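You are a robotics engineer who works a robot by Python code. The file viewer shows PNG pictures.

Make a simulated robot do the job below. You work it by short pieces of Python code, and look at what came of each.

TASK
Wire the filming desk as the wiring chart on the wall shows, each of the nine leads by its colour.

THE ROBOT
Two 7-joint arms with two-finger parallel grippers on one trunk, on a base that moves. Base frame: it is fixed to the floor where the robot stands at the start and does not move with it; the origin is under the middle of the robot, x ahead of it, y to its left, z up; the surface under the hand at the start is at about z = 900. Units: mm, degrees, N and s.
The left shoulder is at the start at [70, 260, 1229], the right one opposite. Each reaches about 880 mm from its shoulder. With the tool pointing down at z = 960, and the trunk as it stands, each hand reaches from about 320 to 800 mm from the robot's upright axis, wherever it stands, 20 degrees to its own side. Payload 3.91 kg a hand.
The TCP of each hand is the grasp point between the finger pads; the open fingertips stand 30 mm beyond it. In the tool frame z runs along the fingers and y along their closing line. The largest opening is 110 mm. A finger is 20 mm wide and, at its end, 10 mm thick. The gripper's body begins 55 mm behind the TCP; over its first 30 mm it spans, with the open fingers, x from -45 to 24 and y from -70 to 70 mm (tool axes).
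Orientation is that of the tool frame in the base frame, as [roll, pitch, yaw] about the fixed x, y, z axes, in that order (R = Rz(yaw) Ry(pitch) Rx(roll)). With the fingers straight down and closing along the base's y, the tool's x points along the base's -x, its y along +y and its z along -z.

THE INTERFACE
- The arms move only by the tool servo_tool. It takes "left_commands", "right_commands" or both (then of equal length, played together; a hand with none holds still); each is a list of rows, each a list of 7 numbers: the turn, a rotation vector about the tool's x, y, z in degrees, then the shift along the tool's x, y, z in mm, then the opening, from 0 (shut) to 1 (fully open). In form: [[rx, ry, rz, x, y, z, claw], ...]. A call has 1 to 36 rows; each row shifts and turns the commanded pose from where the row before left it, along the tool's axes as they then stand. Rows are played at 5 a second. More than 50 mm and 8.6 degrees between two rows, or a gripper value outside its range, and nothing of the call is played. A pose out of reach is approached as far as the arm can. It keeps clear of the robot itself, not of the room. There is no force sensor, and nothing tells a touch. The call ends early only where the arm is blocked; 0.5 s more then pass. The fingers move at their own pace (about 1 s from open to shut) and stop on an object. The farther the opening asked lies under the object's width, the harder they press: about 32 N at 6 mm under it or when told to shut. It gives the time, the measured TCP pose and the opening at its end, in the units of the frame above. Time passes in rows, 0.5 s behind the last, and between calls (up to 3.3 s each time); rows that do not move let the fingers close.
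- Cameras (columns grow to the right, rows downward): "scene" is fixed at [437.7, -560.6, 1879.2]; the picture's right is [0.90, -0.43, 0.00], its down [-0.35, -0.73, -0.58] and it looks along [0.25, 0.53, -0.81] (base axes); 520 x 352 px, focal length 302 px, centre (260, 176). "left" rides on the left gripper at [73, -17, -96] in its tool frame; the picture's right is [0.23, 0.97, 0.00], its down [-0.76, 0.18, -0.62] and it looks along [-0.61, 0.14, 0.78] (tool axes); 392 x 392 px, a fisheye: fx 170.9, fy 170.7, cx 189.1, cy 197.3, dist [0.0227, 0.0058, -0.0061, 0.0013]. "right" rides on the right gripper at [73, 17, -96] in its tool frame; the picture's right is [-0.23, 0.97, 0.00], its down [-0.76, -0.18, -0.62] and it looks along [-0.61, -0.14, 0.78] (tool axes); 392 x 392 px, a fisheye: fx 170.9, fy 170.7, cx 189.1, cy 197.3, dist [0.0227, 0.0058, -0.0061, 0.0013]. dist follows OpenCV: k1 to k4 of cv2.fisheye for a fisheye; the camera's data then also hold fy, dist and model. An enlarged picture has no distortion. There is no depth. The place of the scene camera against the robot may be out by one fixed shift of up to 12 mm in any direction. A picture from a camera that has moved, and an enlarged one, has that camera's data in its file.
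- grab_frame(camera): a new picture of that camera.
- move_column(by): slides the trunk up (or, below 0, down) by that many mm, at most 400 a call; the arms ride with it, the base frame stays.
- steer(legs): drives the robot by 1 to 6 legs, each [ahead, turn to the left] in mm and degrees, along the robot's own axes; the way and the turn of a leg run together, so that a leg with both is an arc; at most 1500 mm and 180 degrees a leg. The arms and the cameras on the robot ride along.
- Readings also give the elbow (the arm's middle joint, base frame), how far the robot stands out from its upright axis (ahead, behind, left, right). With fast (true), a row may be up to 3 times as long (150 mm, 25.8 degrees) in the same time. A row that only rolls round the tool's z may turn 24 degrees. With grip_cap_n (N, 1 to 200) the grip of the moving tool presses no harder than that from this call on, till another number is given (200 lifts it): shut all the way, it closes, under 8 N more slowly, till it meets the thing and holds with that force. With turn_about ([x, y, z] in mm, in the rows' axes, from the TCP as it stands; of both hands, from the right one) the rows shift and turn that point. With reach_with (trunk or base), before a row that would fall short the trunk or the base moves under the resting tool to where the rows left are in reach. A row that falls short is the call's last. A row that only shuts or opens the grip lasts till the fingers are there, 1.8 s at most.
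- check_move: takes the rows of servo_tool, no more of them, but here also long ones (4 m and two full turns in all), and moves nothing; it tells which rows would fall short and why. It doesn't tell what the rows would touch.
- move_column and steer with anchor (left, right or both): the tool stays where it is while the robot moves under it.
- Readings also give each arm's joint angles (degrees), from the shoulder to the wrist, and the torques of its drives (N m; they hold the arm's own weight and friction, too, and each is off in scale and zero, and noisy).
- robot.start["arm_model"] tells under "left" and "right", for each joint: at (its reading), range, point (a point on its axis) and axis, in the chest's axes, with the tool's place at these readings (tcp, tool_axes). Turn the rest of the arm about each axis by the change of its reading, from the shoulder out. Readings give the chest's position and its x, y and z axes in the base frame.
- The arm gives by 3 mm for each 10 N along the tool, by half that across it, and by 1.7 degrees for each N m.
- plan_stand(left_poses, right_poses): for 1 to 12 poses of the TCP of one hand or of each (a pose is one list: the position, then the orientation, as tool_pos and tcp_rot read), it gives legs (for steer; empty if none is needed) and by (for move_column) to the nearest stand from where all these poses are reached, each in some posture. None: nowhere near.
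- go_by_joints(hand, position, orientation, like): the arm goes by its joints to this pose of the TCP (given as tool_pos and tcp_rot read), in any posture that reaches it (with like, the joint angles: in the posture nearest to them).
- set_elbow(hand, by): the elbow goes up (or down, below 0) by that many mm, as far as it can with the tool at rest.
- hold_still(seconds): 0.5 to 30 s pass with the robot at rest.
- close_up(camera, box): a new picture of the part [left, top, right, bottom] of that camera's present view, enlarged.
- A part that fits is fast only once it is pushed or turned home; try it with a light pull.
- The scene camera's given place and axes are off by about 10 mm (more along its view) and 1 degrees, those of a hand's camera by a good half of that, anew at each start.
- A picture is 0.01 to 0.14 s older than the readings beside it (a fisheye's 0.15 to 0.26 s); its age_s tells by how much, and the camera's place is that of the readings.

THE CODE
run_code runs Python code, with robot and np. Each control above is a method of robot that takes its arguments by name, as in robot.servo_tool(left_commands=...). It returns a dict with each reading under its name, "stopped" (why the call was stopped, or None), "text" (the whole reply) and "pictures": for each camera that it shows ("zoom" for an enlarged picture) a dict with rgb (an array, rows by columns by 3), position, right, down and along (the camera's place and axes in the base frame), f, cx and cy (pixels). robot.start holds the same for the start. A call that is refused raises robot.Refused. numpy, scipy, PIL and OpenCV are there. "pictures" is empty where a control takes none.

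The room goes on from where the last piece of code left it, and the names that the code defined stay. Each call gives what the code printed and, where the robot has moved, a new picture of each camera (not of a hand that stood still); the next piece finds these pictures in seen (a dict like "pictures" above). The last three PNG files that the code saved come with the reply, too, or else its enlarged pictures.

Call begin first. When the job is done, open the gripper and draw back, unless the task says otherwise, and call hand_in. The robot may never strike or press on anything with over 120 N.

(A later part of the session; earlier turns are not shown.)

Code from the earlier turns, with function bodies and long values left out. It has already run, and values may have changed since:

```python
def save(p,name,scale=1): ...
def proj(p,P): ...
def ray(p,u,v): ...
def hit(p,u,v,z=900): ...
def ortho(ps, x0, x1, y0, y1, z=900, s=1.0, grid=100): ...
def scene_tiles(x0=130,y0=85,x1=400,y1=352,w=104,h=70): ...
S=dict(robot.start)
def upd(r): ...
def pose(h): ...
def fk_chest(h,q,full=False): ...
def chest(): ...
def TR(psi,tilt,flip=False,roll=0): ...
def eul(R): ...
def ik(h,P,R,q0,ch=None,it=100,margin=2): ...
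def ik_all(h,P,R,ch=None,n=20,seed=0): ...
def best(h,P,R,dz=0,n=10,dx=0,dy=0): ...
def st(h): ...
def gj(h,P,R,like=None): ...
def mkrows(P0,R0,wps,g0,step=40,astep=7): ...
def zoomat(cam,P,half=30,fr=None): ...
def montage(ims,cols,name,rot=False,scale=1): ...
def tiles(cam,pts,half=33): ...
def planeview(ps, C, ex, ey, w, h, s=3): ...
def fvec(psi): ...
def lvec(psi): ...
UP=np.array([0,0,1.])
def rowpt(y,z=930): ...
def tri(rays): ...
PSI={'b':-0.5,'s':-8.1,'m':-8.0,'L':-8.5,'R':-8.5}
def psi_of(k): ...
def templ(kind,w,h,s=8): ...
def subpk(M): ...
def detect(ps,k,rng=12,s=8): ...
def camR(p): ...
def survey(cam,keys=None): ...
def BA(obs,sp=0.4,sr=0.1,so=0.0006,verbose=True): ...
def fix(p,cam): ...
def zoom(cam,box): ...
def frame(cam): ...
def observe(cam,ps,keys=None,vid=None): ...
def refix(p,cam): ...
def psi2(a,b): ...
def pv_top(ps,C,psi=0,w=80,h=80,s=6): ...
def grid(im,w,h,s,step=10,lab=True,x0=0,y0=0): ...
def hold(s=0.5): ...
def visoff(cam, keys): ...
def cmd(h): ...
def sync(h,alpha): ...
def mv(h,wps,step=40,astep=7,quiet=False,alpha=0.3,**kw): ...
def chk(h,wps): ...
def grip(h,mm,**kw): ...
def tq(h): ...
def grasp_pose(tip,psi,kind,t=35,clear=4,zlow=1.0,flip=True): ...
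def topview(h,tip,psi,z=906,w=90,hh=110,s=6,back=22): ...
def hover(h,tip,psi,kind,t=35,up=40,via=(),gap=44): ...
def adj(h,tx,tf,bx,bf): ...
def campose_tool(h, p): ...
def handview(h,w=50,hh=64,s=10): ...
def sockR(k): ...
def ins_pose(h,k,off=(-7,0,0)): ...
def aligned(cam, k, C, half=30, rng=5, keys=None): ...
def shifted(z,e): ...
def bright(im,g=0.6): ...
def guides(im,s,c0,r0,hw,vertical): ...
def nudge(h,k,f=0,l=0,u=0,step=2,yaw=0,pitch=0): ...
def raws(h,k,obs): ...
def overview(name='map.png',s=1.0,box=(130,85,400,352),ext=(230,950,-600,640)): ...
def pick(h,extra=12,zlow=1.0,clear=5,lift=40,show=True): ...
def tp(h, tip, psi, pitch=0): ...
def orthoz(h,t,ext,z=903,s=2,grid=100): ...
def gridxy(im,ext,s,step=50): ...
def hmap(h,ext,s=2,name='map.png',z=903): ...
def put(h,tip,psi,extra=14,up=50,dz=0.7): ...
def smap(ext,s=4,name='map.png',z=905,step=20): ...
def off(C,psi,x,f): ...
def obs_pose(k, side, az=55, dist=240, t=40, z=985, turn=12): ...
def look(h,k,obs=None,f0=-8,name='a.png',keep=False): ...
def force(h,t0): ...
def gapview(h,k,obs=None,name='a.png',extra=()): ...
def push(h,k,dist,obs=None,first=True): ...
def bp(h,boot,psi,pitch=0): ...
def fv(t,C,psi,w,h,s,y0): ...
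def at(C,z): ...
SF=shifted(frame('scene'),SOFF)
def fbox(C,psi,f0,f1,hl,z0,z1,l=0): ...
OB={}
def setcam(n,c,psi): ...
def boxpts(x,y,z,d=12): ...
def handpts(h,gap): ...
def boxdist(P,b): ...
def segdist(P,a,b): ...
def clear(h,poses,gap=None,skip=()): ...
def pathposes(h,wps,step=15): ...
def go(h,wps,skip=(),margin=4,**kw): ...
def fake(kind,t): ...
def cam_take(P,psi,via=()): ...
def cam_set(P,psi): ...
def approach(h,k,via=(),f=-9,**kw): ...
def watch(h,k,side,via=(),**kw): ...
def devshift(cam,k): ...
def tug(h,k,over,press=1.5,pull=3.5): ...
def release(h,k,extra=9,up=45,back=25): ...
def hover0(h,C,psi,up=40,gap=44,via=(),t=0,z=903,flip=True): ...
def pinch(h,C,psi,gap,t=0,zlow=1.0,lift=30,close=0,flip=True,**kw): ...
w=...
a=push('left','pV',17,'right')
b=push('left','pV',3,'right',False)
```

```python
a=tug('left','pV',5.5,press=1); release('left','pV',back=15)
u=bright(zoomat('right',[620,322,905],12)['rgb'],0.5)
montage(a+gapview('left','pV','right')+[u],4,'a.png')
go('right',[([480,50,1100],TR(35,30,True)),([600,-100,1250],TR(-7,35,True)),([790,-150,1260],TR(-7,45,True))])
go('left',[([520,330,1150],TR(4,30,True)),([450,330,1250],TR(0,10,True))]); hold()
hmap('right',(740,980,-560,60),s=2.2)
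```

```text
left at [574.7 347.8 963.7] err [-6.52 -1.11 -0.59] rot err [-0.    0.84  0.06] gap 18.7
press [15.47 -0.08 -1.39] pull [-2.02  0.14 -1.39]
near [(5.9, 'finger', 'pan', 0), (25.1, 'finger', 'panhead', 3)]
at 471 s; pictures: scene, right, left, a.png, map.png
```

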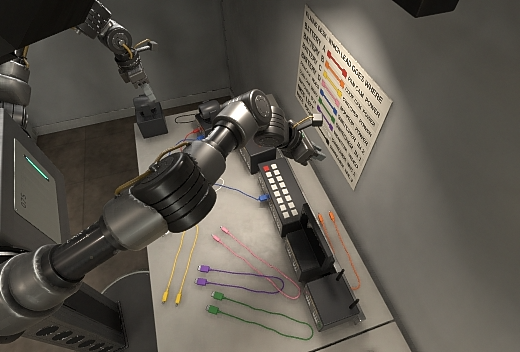

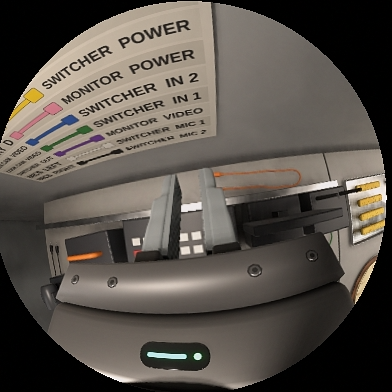

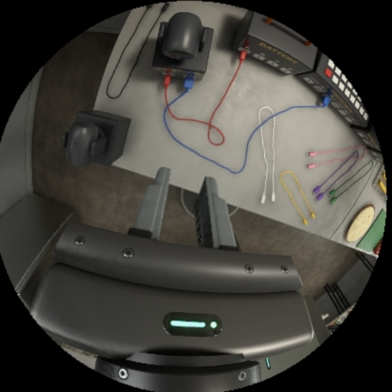

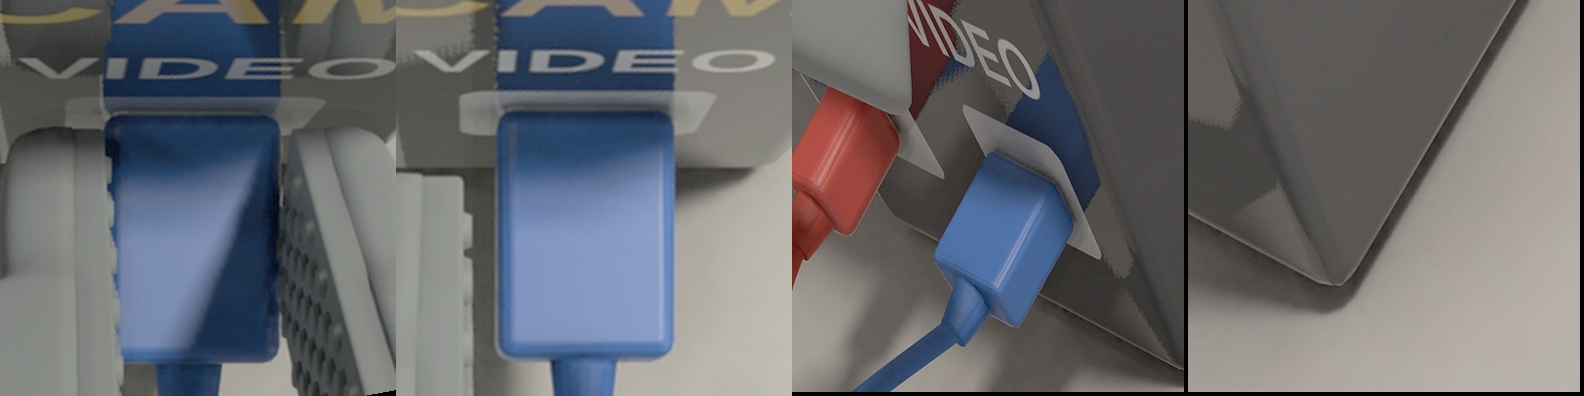

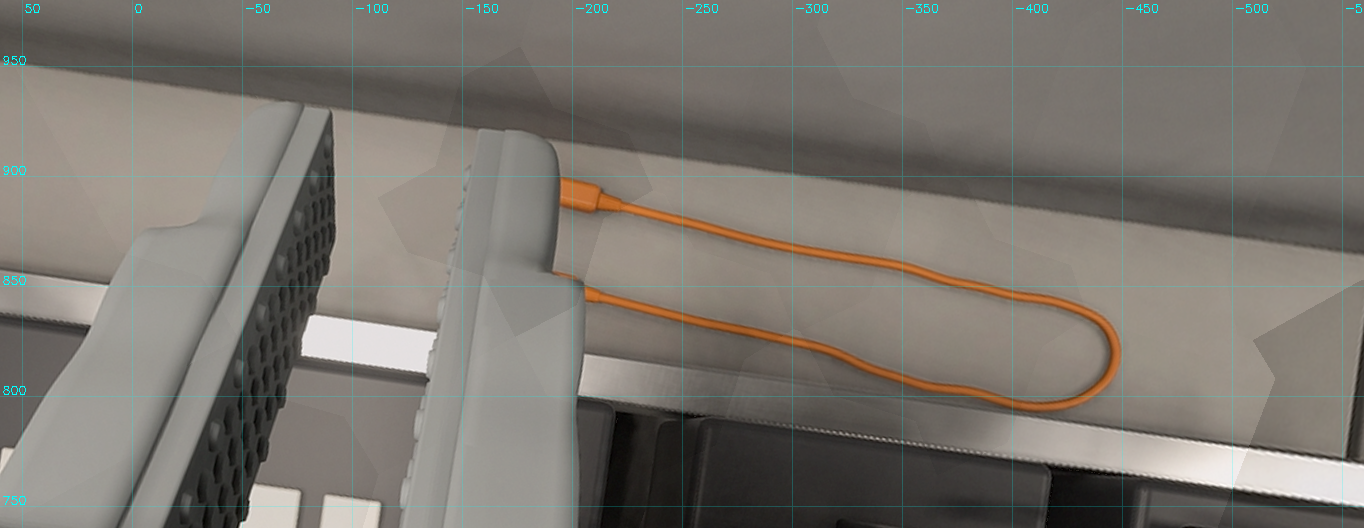

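```python
OB['wall']=fbox([940,0,0],-7.3,0,100,1200,800,2000); OB['rail']=fbox([826,0,0],-7.3,0,19,550,900,942)
OB['screen']=fbox([738,-292,0],PSI['m'],-14,16,100,1006,1145)
cands=[('nearplug',[852,-186],80),('nearcable',[842,-225],77),('farplug',[893,-197],79),('bend',[820,-447],0),('far-400',[846,-400],80)]
res=[]
for n,C,ax in cands:
    for a in(-50,-35,-20,0,20,35,50):
        for sgn in(0,180):
            psi=ax+a+sgn
            for t in(0,10,20,30,40):
                for flip in(True,False):
                    if t==0 and not flip: continue
                    R=TR(psi,t,flip); P=np.array([*C,901+10*np.sin(np.radians(t))])-R[:,2]*30
                    parts=handpts('right',40); W=np.vstack([v for k,v in parts.items() if k!='finger'])[::2]@R.T+P
                    d=min(boxdist(W,OB[k]).min() for k in('wall','rail','screen','sw','mon','mic','ant1','ant2'))
                    res.append((round(d,1),n,psi%360,t,flip,(P-R[:,2]*190).round(0).tolist()))
res.sort(reverse=True)
for r in res[:25]: print(r)
```

```text
(np.float64(-3.7), 'bend', 20, 10, False, [784.0, -460.0, 1119.0])
(np.float64(-3.7), 'bend', 0, 10, False, [782.0, -447.0, 1119.0])
(np.float64(-4.1), 'bend', 160, 0, True, [820.0, -447.0, 1121.0])
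(np.float64(-5.2), 'bend', 180, 0, True, [820.0, -447.0, 1121.0])
(np.float64(-5.7), 'bend', 200, 0, True, [820.0, -447.0, 1121.0])
(np.float64(-5.7), 'bend', 145, 0, True, [820.0, -447.0, 1121.0])
(np.float64(-7.2), 'nearplug', 130, 0, True, [852.0, -186.0, 1121.0])
(np.float64(-8.1), 'far-400', 30, 10, False, [813.0, -419.0, 1119.0])
(np.float64(-8.4), 'bend', 215, 0, True, [820.0, -447.0, 1121.0])
(np.float64(-8.5), 'far-400', 45, 20, True, [793.0, -453.0, 1111.0])
(np.float64(-8.6), 'bend', 130, 0, True, [820.0, -447.0, 1121.0])
(np.float64(-8.9), 'bend', 340, 10, False, [784.0, -434.0, 1119.0])
(np.float64(-9.2), 'nearcable', 307, 0, True, [842.0, -225.0, 1121.0])
(np.float64(-9.2), 'nearcable', 127, 0, True, [842.0, -225.0, 1121.0])
(np.float64(-9.7), 'nearcable', 292, 10, False, [828.0, -190.0, 1119.0])
(np.float64(-10.5), 'nearcable', 292, 0, True, [842.0, -225.0, 1121.0])
(np.float64(-10.5), 'nearcable', 112, 0, True, [842.0, -225.0, 1121.0])
(np.float64(-11.1), 'nearplug', 80, 30, True, [833.0, -294.0, 1097.0])
(np.float64(-11.1), 'nearplug', 80, 30, False, [833.0, -294.0, 1097.0])
(np.float64(-11.2), 'nearcable', 277, 0, True, [842.0, -225.0, 1121.0])
(np.float64(-11.2), 'nearcable', 97, 0, True, [842.0, -225.0, 1121.0])
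(np.float64(-11.3), 'nearcable', 77, 10, True, [833.0, -262.0, 1119.0])
(np.float64(-11.3), 'nearcable', 77, 10, False, [833.0, -262.0, 1119.0])
(np.float64(-11.4), 'nearplug', 210, 0, True, [852.0, -186.0, 1121.0])
(np.float64(-11.5), 'nearplug', 80, 20, True, [839.0, -260.0, 1111.0])
at 471 s; pictures: none, as the robot has not moved
```

```python
WF=frame('right'); save(WF,'c.png',2)
go('right',[([620,-150,1200],TR(-7,20,True)),([560,-170,1060],TR(0,0,True))]); grip('right',30)
go('left',[([520,330,1100],TR(-60,30,True)),([560,260,1040],TR(-90,60,True))]); hold()
def outline():
    P,R=cmd('right'); t=tiles('left',[P+R@[x,0,z] for z in(0,-80,-160,-240) for x in(0,60)],30); return t,P,R
t,P,R=outline(); print(R.T@(t[0]['position']-P))
a=grid(bright(planeview(t,P+R@[15,0,-125],R[:,0],-R[:,2],220,340,2.6)),220,340,2.6,10,x0=15,y0=125)
go('right',[([560,-170,1060],TR(-90,0,True))]); hold()
t,P,R=outline(); print(R.T@(t[0]['position']-P))
b=grid(bright(planeview(t,P+R@[0,0,-125],R[:,1],-R[:,2],220,340,2.6)),220,340,2.6,10,y0=125)
save(np.hstack([a,b]),'a.png')
```

```text
TOO CLOSE [(-15.0, 'body', 'panhead', 18), (-7.2, 'rail', 'panhead', 17), (7.8, 'body', 'panyoke', 18), (9.1, 'wrist', 'panhead', 18)] 19 [ 560.  260. 1040.]
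Traceback (most recent call last):
  File "code90", line 4, in <module>
    go('left',[([520,330,1100],TR(-60,30,True)),([560,260,1040],TR(-90,60,True))]); hold()
    ~~^^^^^^^^^^^^^^^^^^^^^^^^^^^^^^^^^^^^^^^^^^^^^^^^^^^^^^^^^^^^^^^^^^^^^^^^^^^^
  File "code72", line 47, in go
    if cl[0][0]<margin: print('TOO CLOSE',cl[:4],len(pp),pp[cl[0][3]][0]); raise RuntimeError('clearance')
                                                                           ^^^^^^^^^^^^^^^^^^^^^^^^^^^^^^^
RuntimeError: clearance
at 475 s; pictures: scene, right, c.png
```

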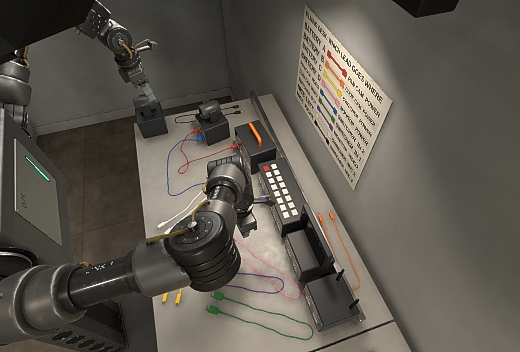

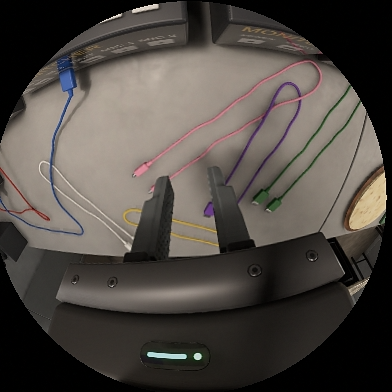

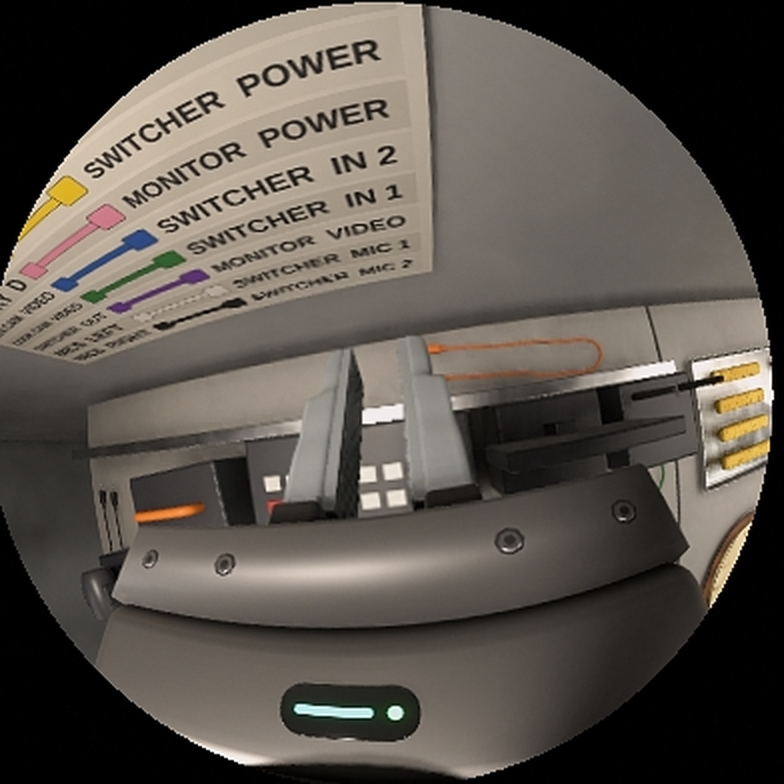

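```python
for a,b in(((433,270),(353.5,190.8)),((85,363),(295.6,95.5))):
    print(*tri([(WF['position'],ray(WF,a[0]/2,a[1]/2)),(SF['position'],ray(SF,*b))]))
go('left',[([480,280,1150],TR(-50,30,True)),([500,150,1030],TR(-80,62,True))]); hold()
def outline():
    P,R=cmd('right'); t=tiles('left',[P+R@[x,0,z] for z in(0,-80,-160,-240) for x in(0,60)],30); return t,P,R
go('right',[([560,-170,1010],TR(10,0,True))]); hold()
t,P,R=outline(); print(R.T@(t[0]['position']-P))
a=grid(bright(planeview(t,P+R@[15,0,-125],R[:,0],-R[:,2],220,340,2.6)),220,340,2.6,10,x0=15,y0=125)
go('right',[([560,-170,1010],TR(-80,0,True))]); hold()
t,P,R=outline(); print(R.T@(t[0]['position']-P))
b=grid(bright(planeview(t,P+R@[0,0,-125],R[:,1],-R[:,2],220,340,2.6)),220,340,2.6,10,y0=125)
save(np.hstack([a,b]),'a.png')
```

```text
[ 929.61 -213.79 1069.7 ] [0.02 0.02]
[ 990.03  261.94 1078.96] [3.16 3.16]
[   9.42 -375.52 -138.62]
[-375.44   -8.5  -138.37]
at 484 s; pictures: scene, right, left, a.png
```

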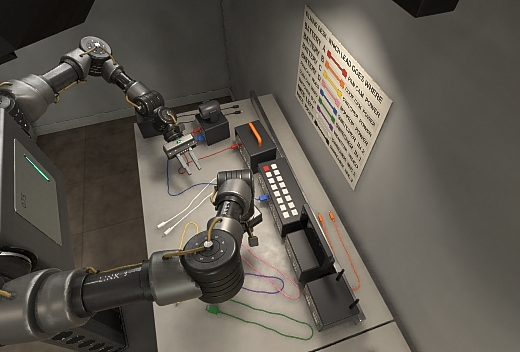

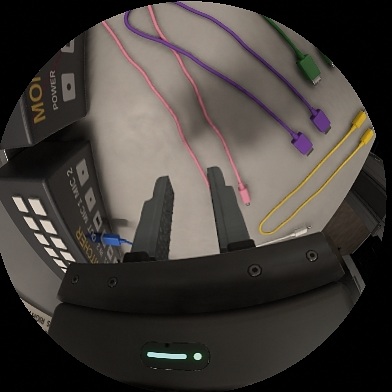

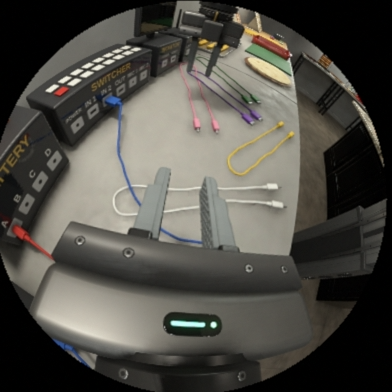

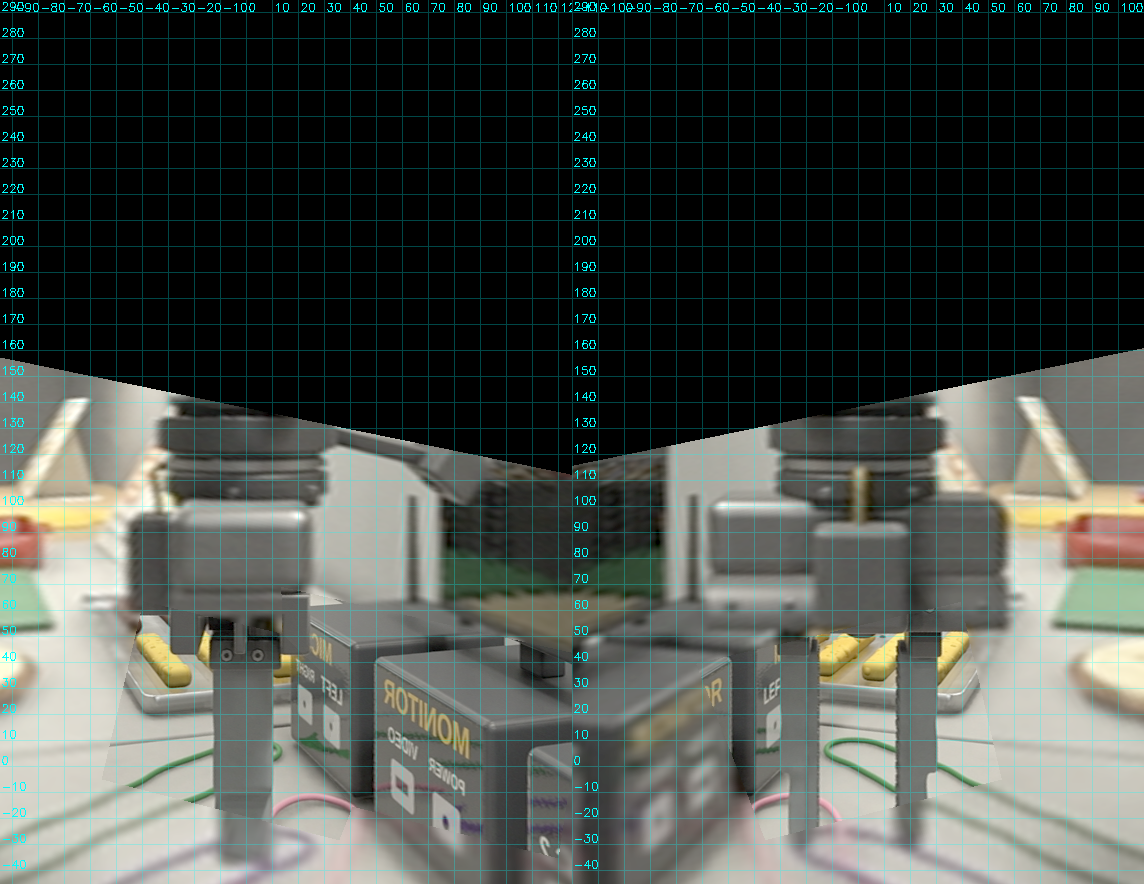

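```python
def handpts(h,gap):
    g=gap/2; parts={}
    parts['finger']=np.vstack([boxpts((-10,10),sorted((s*g,s*(g+11))),(2,30),8) for s in(1,-1)]+[boxpts((-12,12),sorted((s*g,s*(g+16))),(-55,2)) for s in(1,-1)])
    parts['body']=np.vstack([boxpts((-28,24),(-58,58),(-104,-54)),boxpts((-46,-26),(-20,20),(-100,-55))])
    cy=10.5 if h=='right' else -23
    parts['cam']=np.vstack([boxpts((58,96),(cy-18,cy+18),(-128,-88)),boxpts((30,70),(cy-8,cy+8),(-140,-110))])
    a=np.linspace(0,2*np.pi,24,endpoint=False)
    parts['wrist']=np.array([[r*np.cos(t),r*np.sin(t),z] for z,r in((-110,37),(-125,37),(-140,42),(-160,55),(-180,63),(-200,65),(-225,60),(-245,45)) for t in a])
    return parts
OB['wall']=fbox([957,0,0],-7.3,0,100,1200,800,2000)
res=[]; W0=np.vstack([v for k,v in handpts('right',40).items() if k!='finger'])[::2]
for n,C,ax in cands:
    for a in(-45,-30,-15,0,15,30,45):
        for sgn in(0,180):
            psi=ax+a+sgn
            for t in(0,10,20,30):
                for flip in(True,False):
                    if t==0 and not flip: continue
                    R=TR(psi,t,flip); P=np.array([*C,901+10*np.sin(np.radians(t))])-R[:,2]*30; W=W0@R.T+P
                    d=min((boxdist(W,OB[k]).min(),k) for k in('wall','rail','screen','sw','mon','mic','ant1','ant2'))
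                    res.append((round(float(d[0]),1),d[1],n,psi%360,t,flip,(P-R[:,2]*190).round(0).tolist()))
res.sort(reverse=True)
for r in res[:14]: print(r)
print()
for r in [r for r in res if r[2]=='nearplug'][:12]: print(r)
```

```text
(6.9, 'ant2', 'bend', 195, 0, True, [820.0, -447.0, 1121.0])
(6.0, 'screen', 'bend', 135, 0, True, [820.0, -447.0, 1121.0])
(5.6, 'mic', 'far-400', 65, 20, False, [814.0, -468.0, 1111.0])
(4.8, 'mon', 'far-400', 275, 30, False, [836.0, -290.0, 1097.0])
(4.7, 'wall', 'far-400', 275, 20, True, [839.0, -325.0, 1111.0])
(4.5, 'mic', 'far-400', 65, 20, True, [814.0, -468.0, 1111.0])
(4.4, 'wall', 'far-400', 290, 10, True, [833.0, -364.0, 1119.0])
(4.4, 'wall', 'far-400', 50, 10, False, [821.0, -429.0, 1119.0])
(3.9, 'wall', 'far-400', 305, 10, True, [824.0, -369.0, 1119.0])
(3.8, 'wall', 'far-400', 275, 20, False, [839.0, -325.0, 1111.0])
(2.7, 'mon', 'far-400', 275, 30, True, [836.0, -290.0, 1097.0])
(2.6, 'wall', 'far-400', 290, 10, False, [833.0, -364.0, 1119.0])
(1.8, 'wall', 'far-400', 65, 10, True, [830.0, -435.0, 1119.0])
(1.0, 'wall', 'far-400', 275, 10, True, [843.0, -362.0, 1119.0])

(0.2, 'sw', 'nearplug', 95, 20, True, [859.0, -261.0, 1111.0])
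(-0.7, 'sw', 'nearplug', 95, 20, False, [859.0, -261.0, 1111.0])
(-2.5, 'wall', 'nearplug', 110, 10, True, [865.0, -222.0, 1119.0])
(-2.5, 'wall', 'nearplug', 110, 10, False, [865.0, -222.0, 1119.0])
(-2.7, 'sw', 'nearplug', 260, 30, True, [871.0, -78.0, 1097.0])
(-2.8, 'sw', 'nearplug', 260, 30, False, [871.0, -78.0, 1097.0])
(-3.2, 'sw', 'nearplug', 260, 20, True, [865.0, -112.0, 1111.0])
(-3.2, 'sw', 'nearplug', 245, 10, True, [868.0, -151.0, 1119.0])
(-3.3, 'sw', 'nearplug', 260, 20, False, [865.0, -112.0, 1111.0])
(-3.7, 'sw', 'nearplug', 260, 10, True, [859.0, -148.0, 1119.0])
(-3.7, 'sw', 'nearplug', 95, 10, True, [855.0, -224.0, 1119.0])
(-3.8, 'sw', 'nearplug', 260, 10, False, [859.0, -148.0, 1119.0])
at 484 s; pictures: none, as the robot has not moved
```

```python
def pl(P,R): return [float(x) for x in P]+eul(R)
for t in(0,15,30):
    R=TR(263,t,True); P=np.array([857,-186,901+10*np.sin(np.radians(t))])-R[:,2]*30
    print(t,robot.plan_stand(right_poses=[pl(P,R),pl(P+UP*120,R)])['text'])
    print(t,robot.plan_stand(left_poses=[pl(P,R),pl(P+UP*120,R)])['text'])
go('left',[([480,280,1150],TR(-50,30,True)),([450,330,1250],TR(0,10,True))])
w=[([480,-300,1080],TR(0,0,True)),([330,-450,1060],TR(60,0,True)),([130,-480,1000],TR(80,25,True))]
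print(chk('right',w))
```

```text
0 legs: [[225.0, 0.0], [0.0, 15.0]]
by: 0.0
0 legs: [[0.0, -18.4], [237.2, 0.0], [0.0, -11.6]]
by: -100.0
15 legs: [[0.0, 26.6], [335.4, 0.0], [0.0, -26.6]]
by: 0.0
15 legs: [[0.0, -18.4], [237.2, 0.0], [0.0, -11.6]]
by: 0.0
30 legs: [[0.0, 26.6], [335.4, 0.0], [0.0, -26.6]]
by: 0.0
30 legs: [[0.0, -18.4], [237.2, 0.0], [0.0, -11.6]]
by: 0.0
every row is in reach
at 487 s; pictures: scene, left
```

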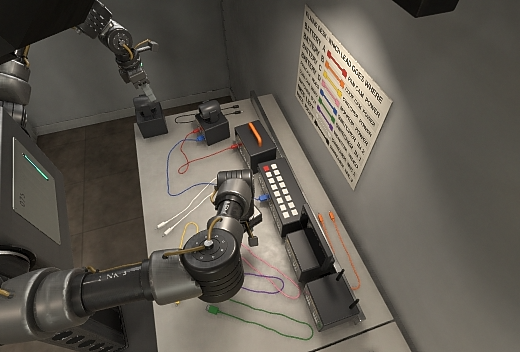

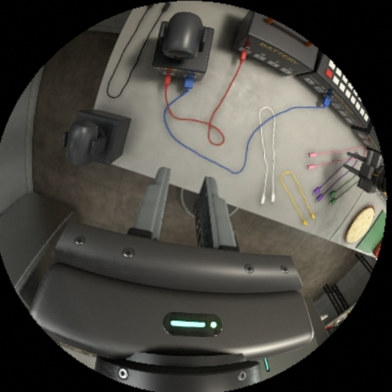

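```python
go('right',w); hold(); fr=frame('right'); print(fr['position']); save(bright(fr['rgb'],0.55),'a.png',2.4)
z=zoomat('right',[150,-100,500],75); save(bright(z['rgb'],0.5),'b.png',2)
```

```text
[ 148.11 -452.69 1116.  ]
at 494 s; pictures: scene, right, a.png, b.png
```

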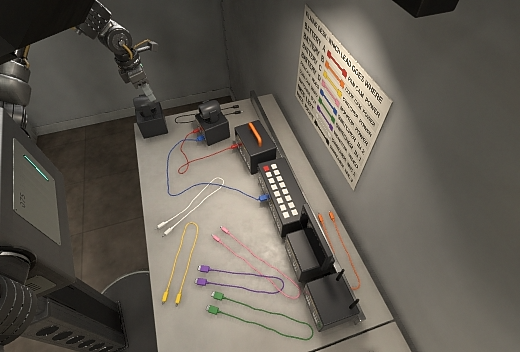

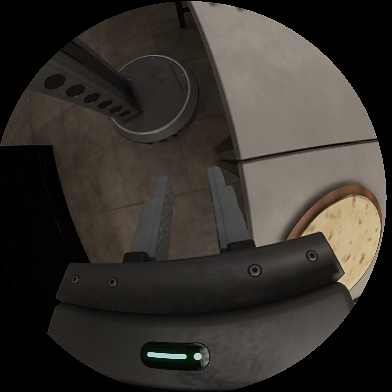

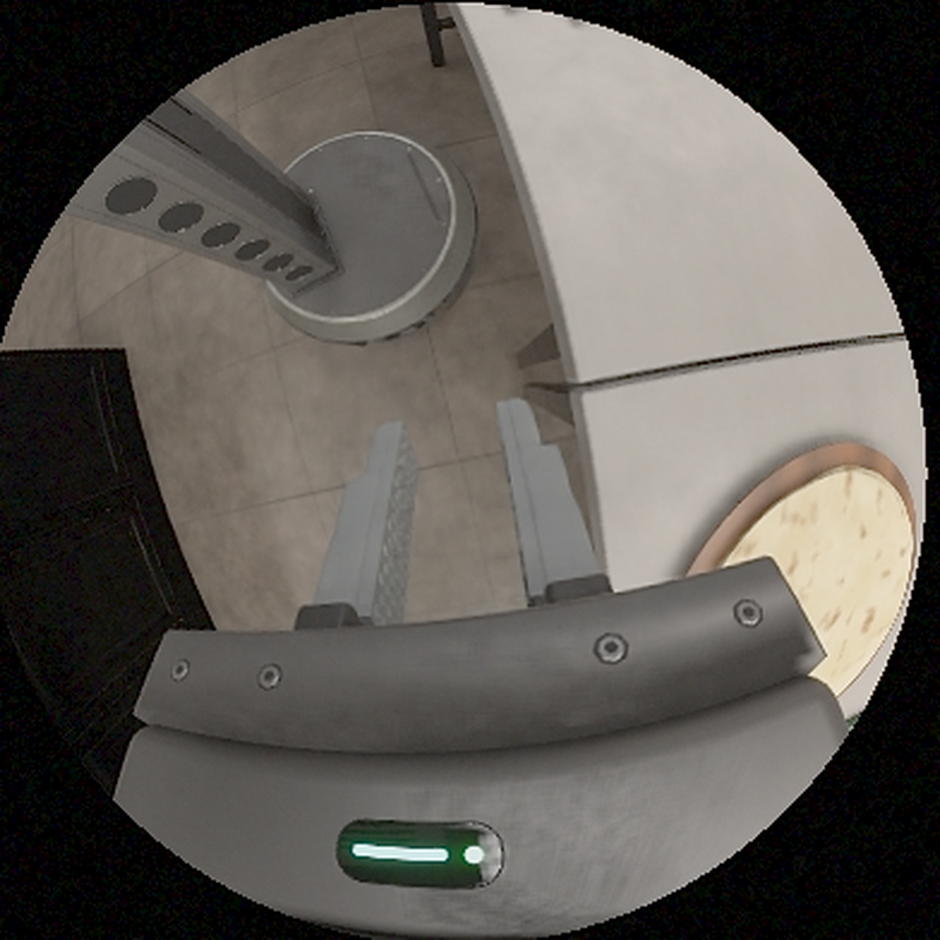

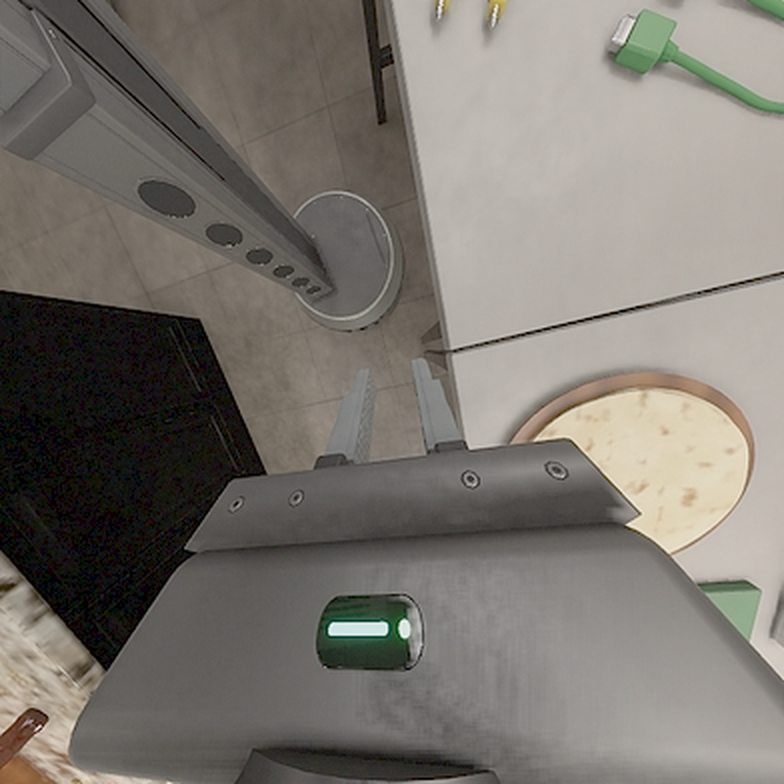

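```python
go('right',[([150,-420,960],TR(90,65,True))]); hold(); fr=frame('right'); print(fr['position'],S['chest position'])
im=grid(bright(planeview(fr,[100,-120,750],fvec(0),UP,800,900,1),0.5),800,900,1,50,x0=100,y0=750)
save(im,'a.png')
```

```text
[ 164.71 -470.28 1066.44] [-0.3, -0.9, 1330.3]
at 496 s; pictures: scene, right, a.png
```

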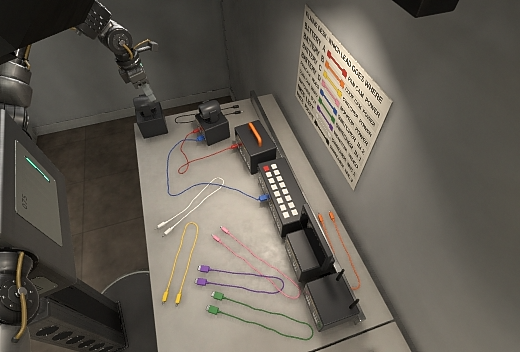

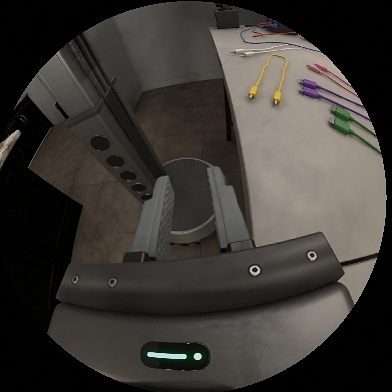

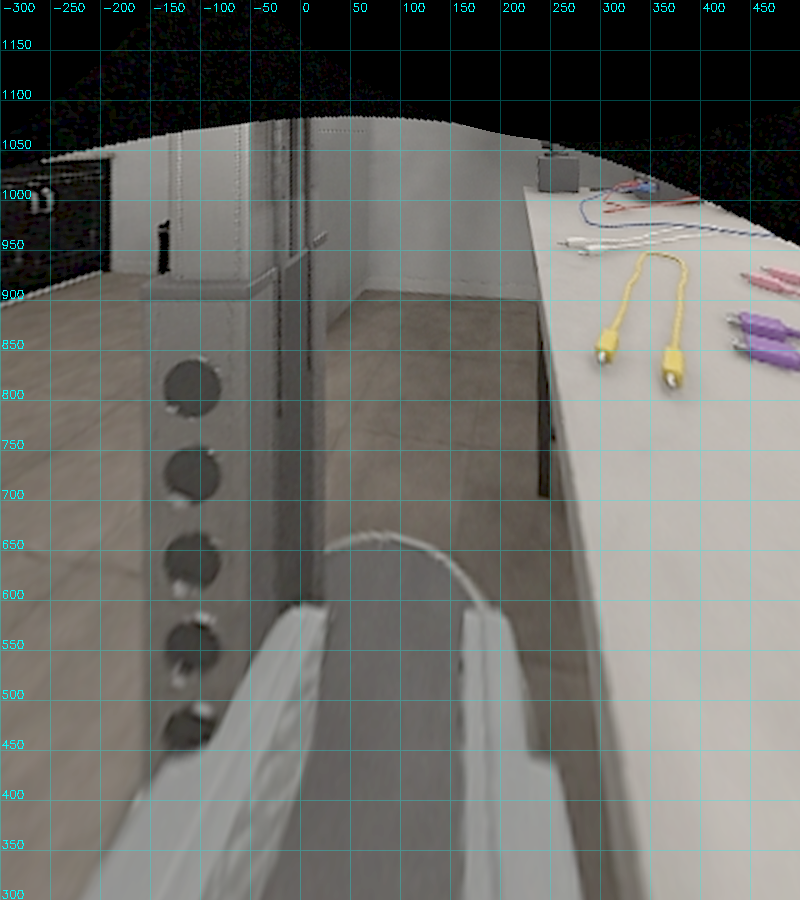

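```python
go('right',[([200,-450,1050],TR(70,40,True)),([420,-400,1150],TR(20,35,True)),([600,-300,1300],TR(0,70,True)),([650,-260,1400],TR(0,110,True))]); hold()
U1=frame('right'); st('right')
montage([bright(U1['rgb'],0.6),bright(zoom('scene',[370,0,480,60])['rgb'],0.6)],2,'a.png',scale=1.5)
```

```text
right [ 648.6 -259.5 1400. ] [  -0.2  -70.  -179.7] gap 29.6 q [74.0, 44.6, -79.0, 119.1, 56.9, -56.0, -150.5]
at 503 s; pictures: scene, right, a.png
```

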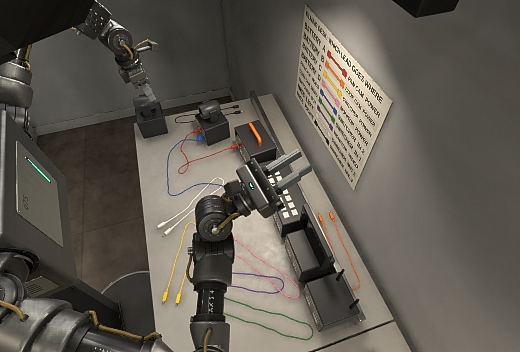

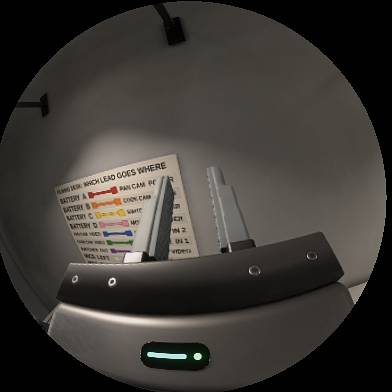

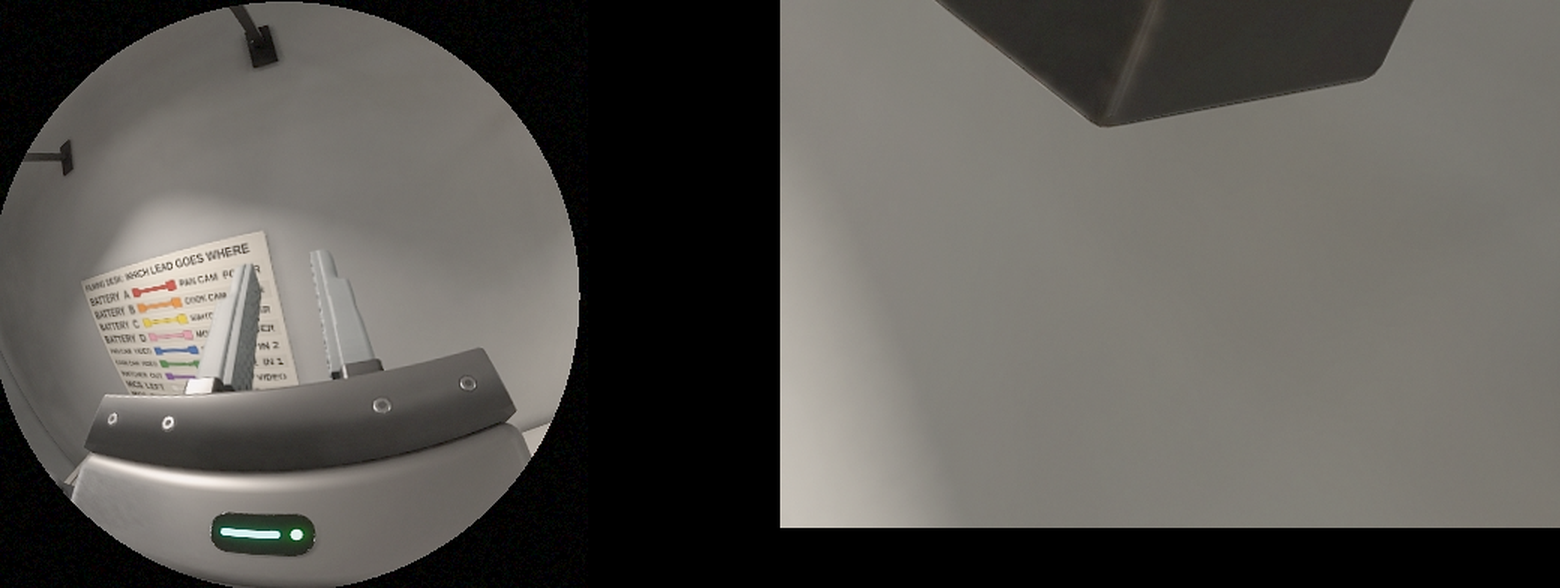

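```python
def hitwall(p,u,v):
    d=ray(p,u,v); n=fvec(-7.3); return p['position']+d*((np.array([957,0,0])-p['position'])@n)/(d@n)
print(hitwall(U1,175,30),hitwall(U1,44,104),hitwall(SF,415,17),hitwall(SF,452,10))
go('right',[([640,-260,1480],TR(10,150,True))]); hold(); U2=frame('right'); st('right'); print(U2['position'])
save(bright(U2['rgb'],0.6),'a.png',2)
```

```text
[ 921.68 -275.68 1731.47] [ 984.28  212.98 1730.78] [ 934.74 -173.74 1598.6 ] [ 926.04 -241.66 1642.09]
right [ 639.6 -260.3 1480.1] [  -0.   -30.2 -170.1] gap 29.6 q [71.9, 38.7, -77.6, 99.4, 67.4, -9.6, -140.2]
[ 532.14 -294.99 1440.38]
at 505 s; pictures: scene, right, a.png
```

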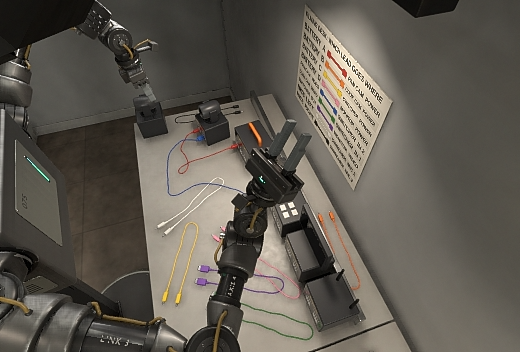

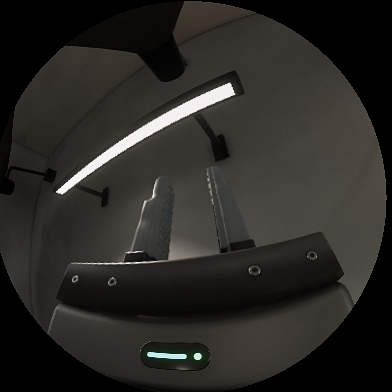

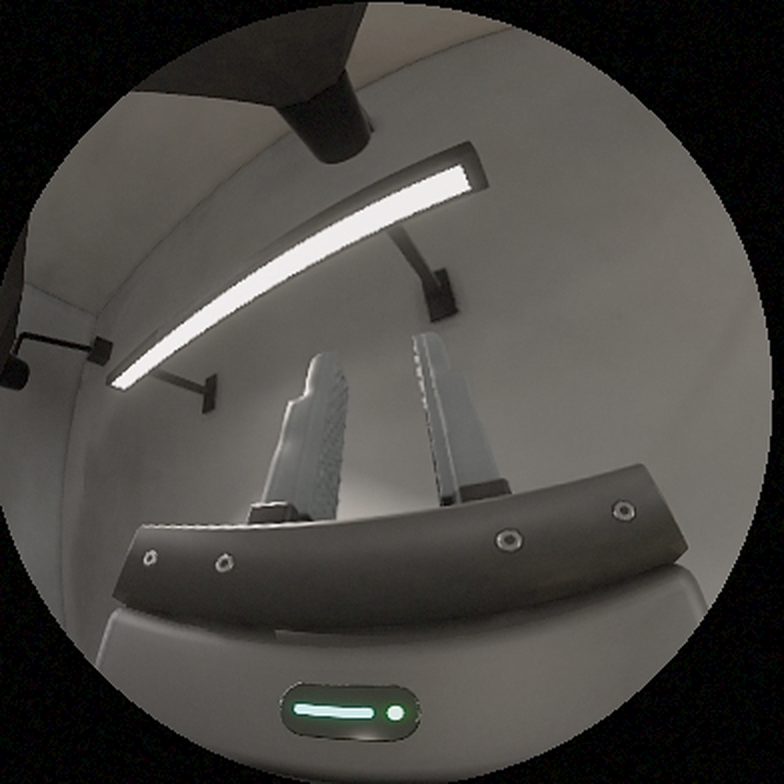

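```python
go('right',[([600,-100,1480],TR(10,165,True))]); hold(); U3=frame('right'); print(U3['position'])
montage([bright(U2['rgb'],0.55),bright(U3['rgb'],0.55)],2,'a.png',scale=2)
```

```text
[ 506.72 -131.76 1411.11]
at 507 s; pictures: scene, right, a.png
```

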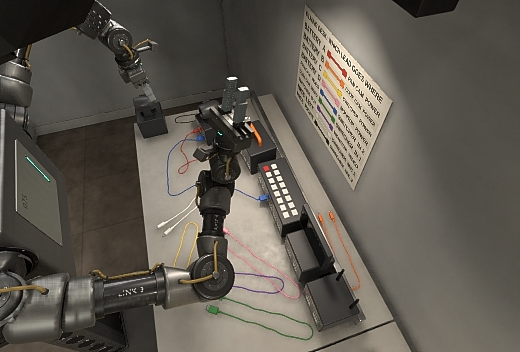

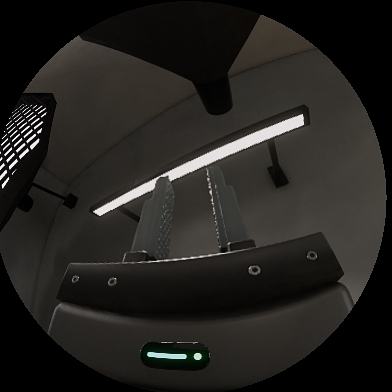

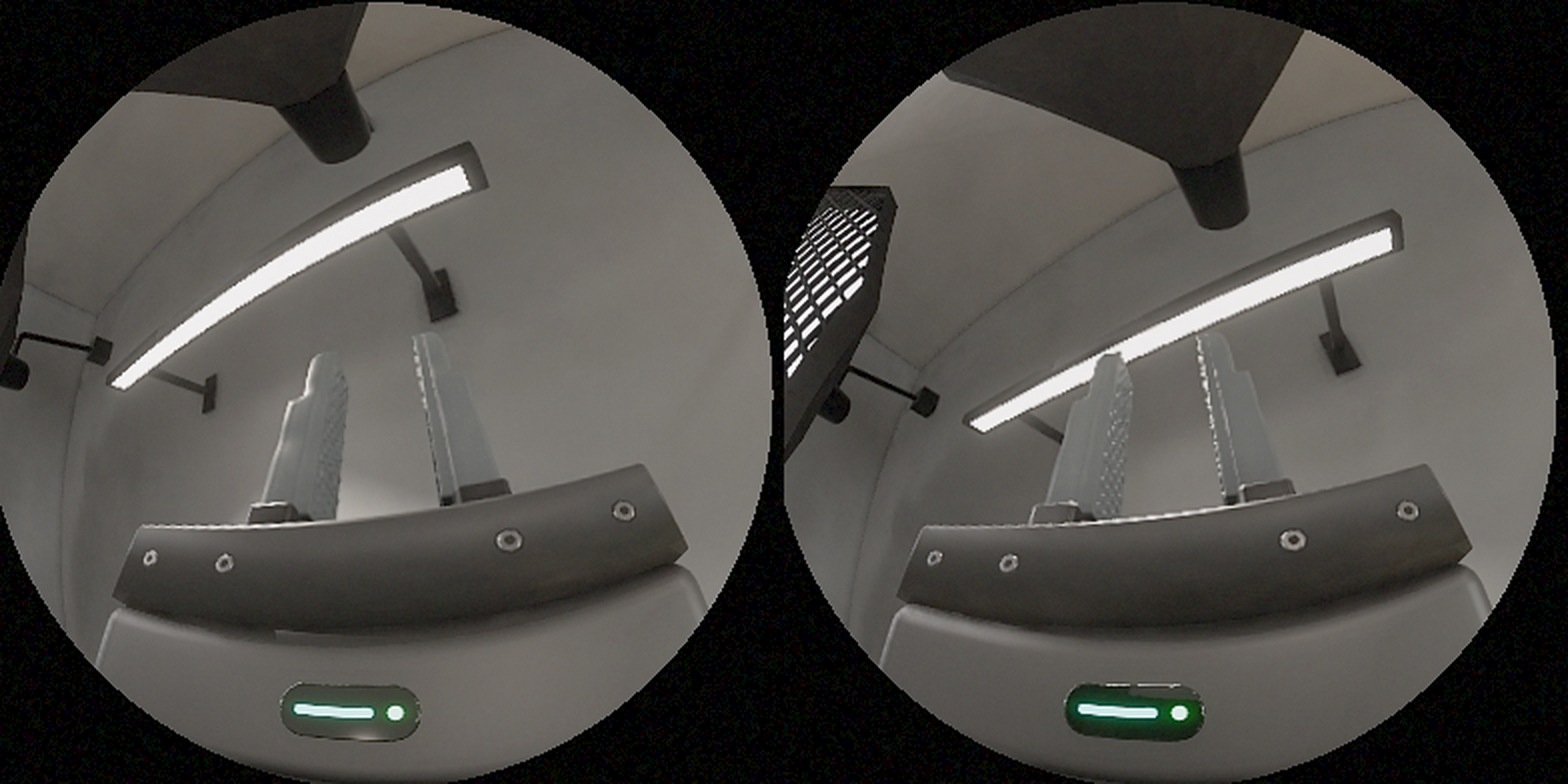

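```python
for n,a,b in(('bar R',(488,187),(1403,248)),('bar L',(108,380),(963,423)),('snoot',(340,158),(1224,224)),('snoot base',(277,107),(1170,163)),('snoot baseR',(345,70),(1238,152))):
    print(n,*tri([(U2['position'],ray(U2,a[0]/2,a[1]/2)),(U3['position'],ray(U3,(b[0]-784)/2,b[1]/2))]))
for n,a in(('softbox edge',(945,72)),('softbox edgeR',(1305,28)),('grid c',(895,200)),('grid low',(790,460))):
    print(n,ray(U3,(a[0]-784)/2,a[1]/2))
go('right',[([640,-260,1440],TR(5,110,True)),([600,-300,1300],TR(0,70,True)),([520,-350,1250],TR(0,30,True))]); st('right')
```

```text
bar R [ 757.59 -360.33 1723.72] [0.02 0.02]
bar L [ 829.15  388.53 1745.62] [2.42 2.42]
snoot [ 840.65 -175.92 2058.61] [1.41 1.41]
snoot base [ 695.18 -119.77 2090.57] [6.65 6.65]
snoot baseR [ 702.72 -251.75 2091.91] [8.86 8.86]
softbox edge [-0.25  0.38  0.89]
softbox edgeR [-0.01 -0.42  0.91]
grid c [-0.07  0.63  0.77]
grid low [0.11 0.97 0.22]
right [ 521.1 -351.8 1249.5] [-179.9  -30.1    0. ] gap 29.6 q [130.8, 54.2, -112.8, 123.7, -74.6, -2.5, -22.1]
at 512 s; pictures: scene, right
```

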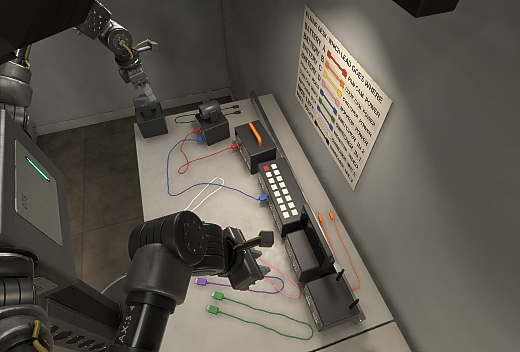

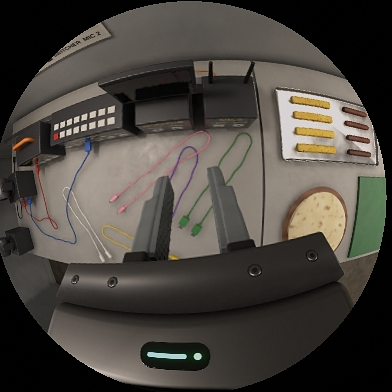

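```python
go('right',[([560,-200,1300],TR(50,70,True)),([560,-100,1350],TR(75,120,True))]); hold(); U4=frame('right')
go('right',[([680,-40,1300],TR(75,120,True))]); hold(); U5=frame('right')
montage([bright(U4['rgb'],0.55),bright(U5['rgb'],0.55)],2,'a.png',scale=2)
```

```text
at 519 s; pictures: scene, right, a.png
```

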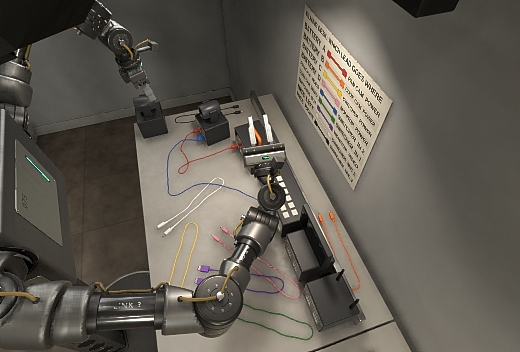

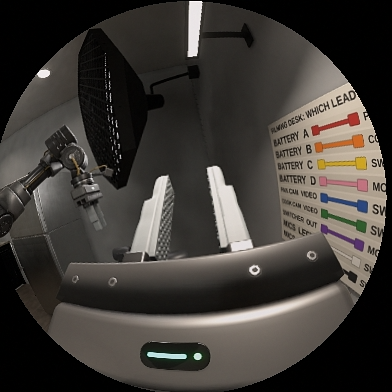

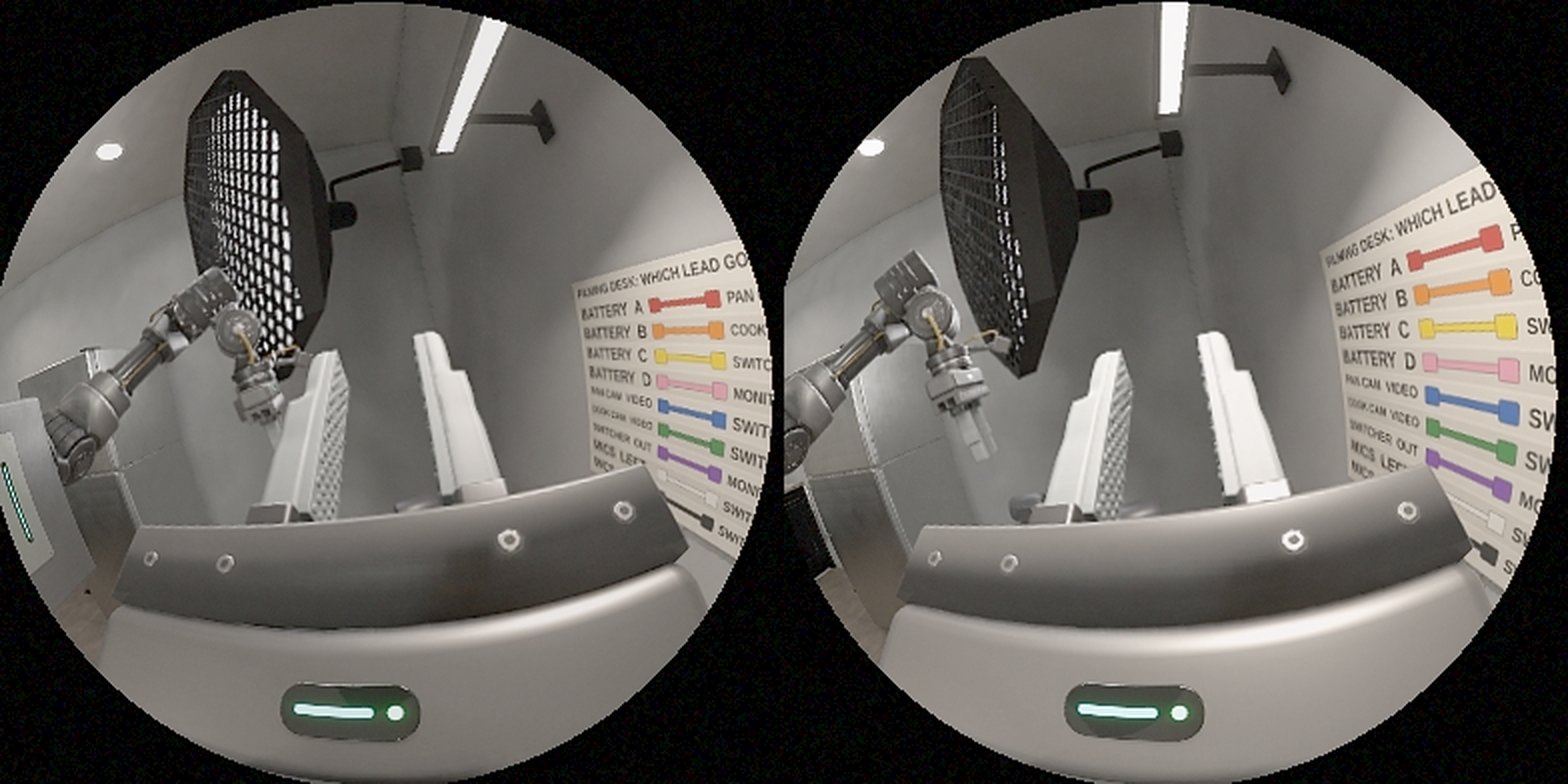

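```python
for n,a,b in(('top',(224,72),(962,60)),('right mid',(272,124),(993,102)),('right low',(303,322),(1027,303)),('bottom',(288,376),(1020,376)),('left',(186,122),(943,122))):
    print(n,*tri([(U4['position'],ray(U4,a[0]/2,a[1]/2)),(U5['position'],ray(U5,(b[0]-784)/2,b[1]/2))]))
go('right',[([600,-150,1320],TR(60,100,True)),([560,-250,1280],TR(30,60,True)),([480,-350,1230],TR(0,20,True))]); st('right')
```

```text
top [ 401.79  522.39 2218.97] [2.18 2.18]
right mid [ 522.14  400.87 1877.65] [0.64 0.64]
right low [ 517.07  544.7  1465.48] [6.03 6.03]
bottom [ 439.04  689.05 1337.38] [9.5 9.5]
left [  96.03 1111.81 2588.47] [18.13 18.13]
right [ 481.3 -348.4 1229.5] [180.  -20.2   0.1] gap 29.6 q [135.7, 52.5, -120.4, 126.5, -73.1, 6.6, -19.2]
at 523 s; pictures: scene, right
```

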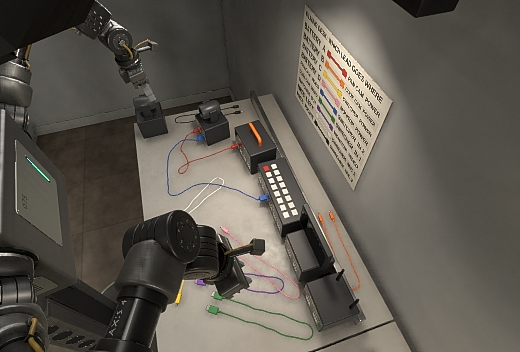

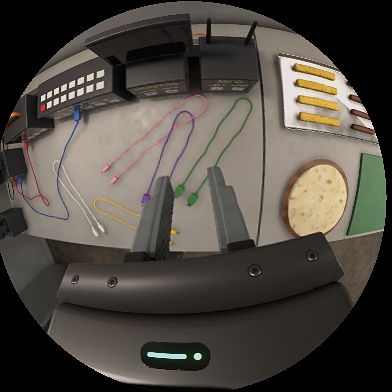

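```python
OB['soft1']=fbox([380,0,0],0,0,400,300,1320,1560,l=810); OB['soft2']=fbox([380,0,0],0,0,400,350,1560,2300,l=740); OB['bar']=fbox([700,0,0],-7,0,300,420,1700,1800)
hover('right',[517,-59],113,'dc',via=[([520,-200,1120],TR(50,25,True))])
```

```text
at 528 s; pictures: scene, right, top.png
```

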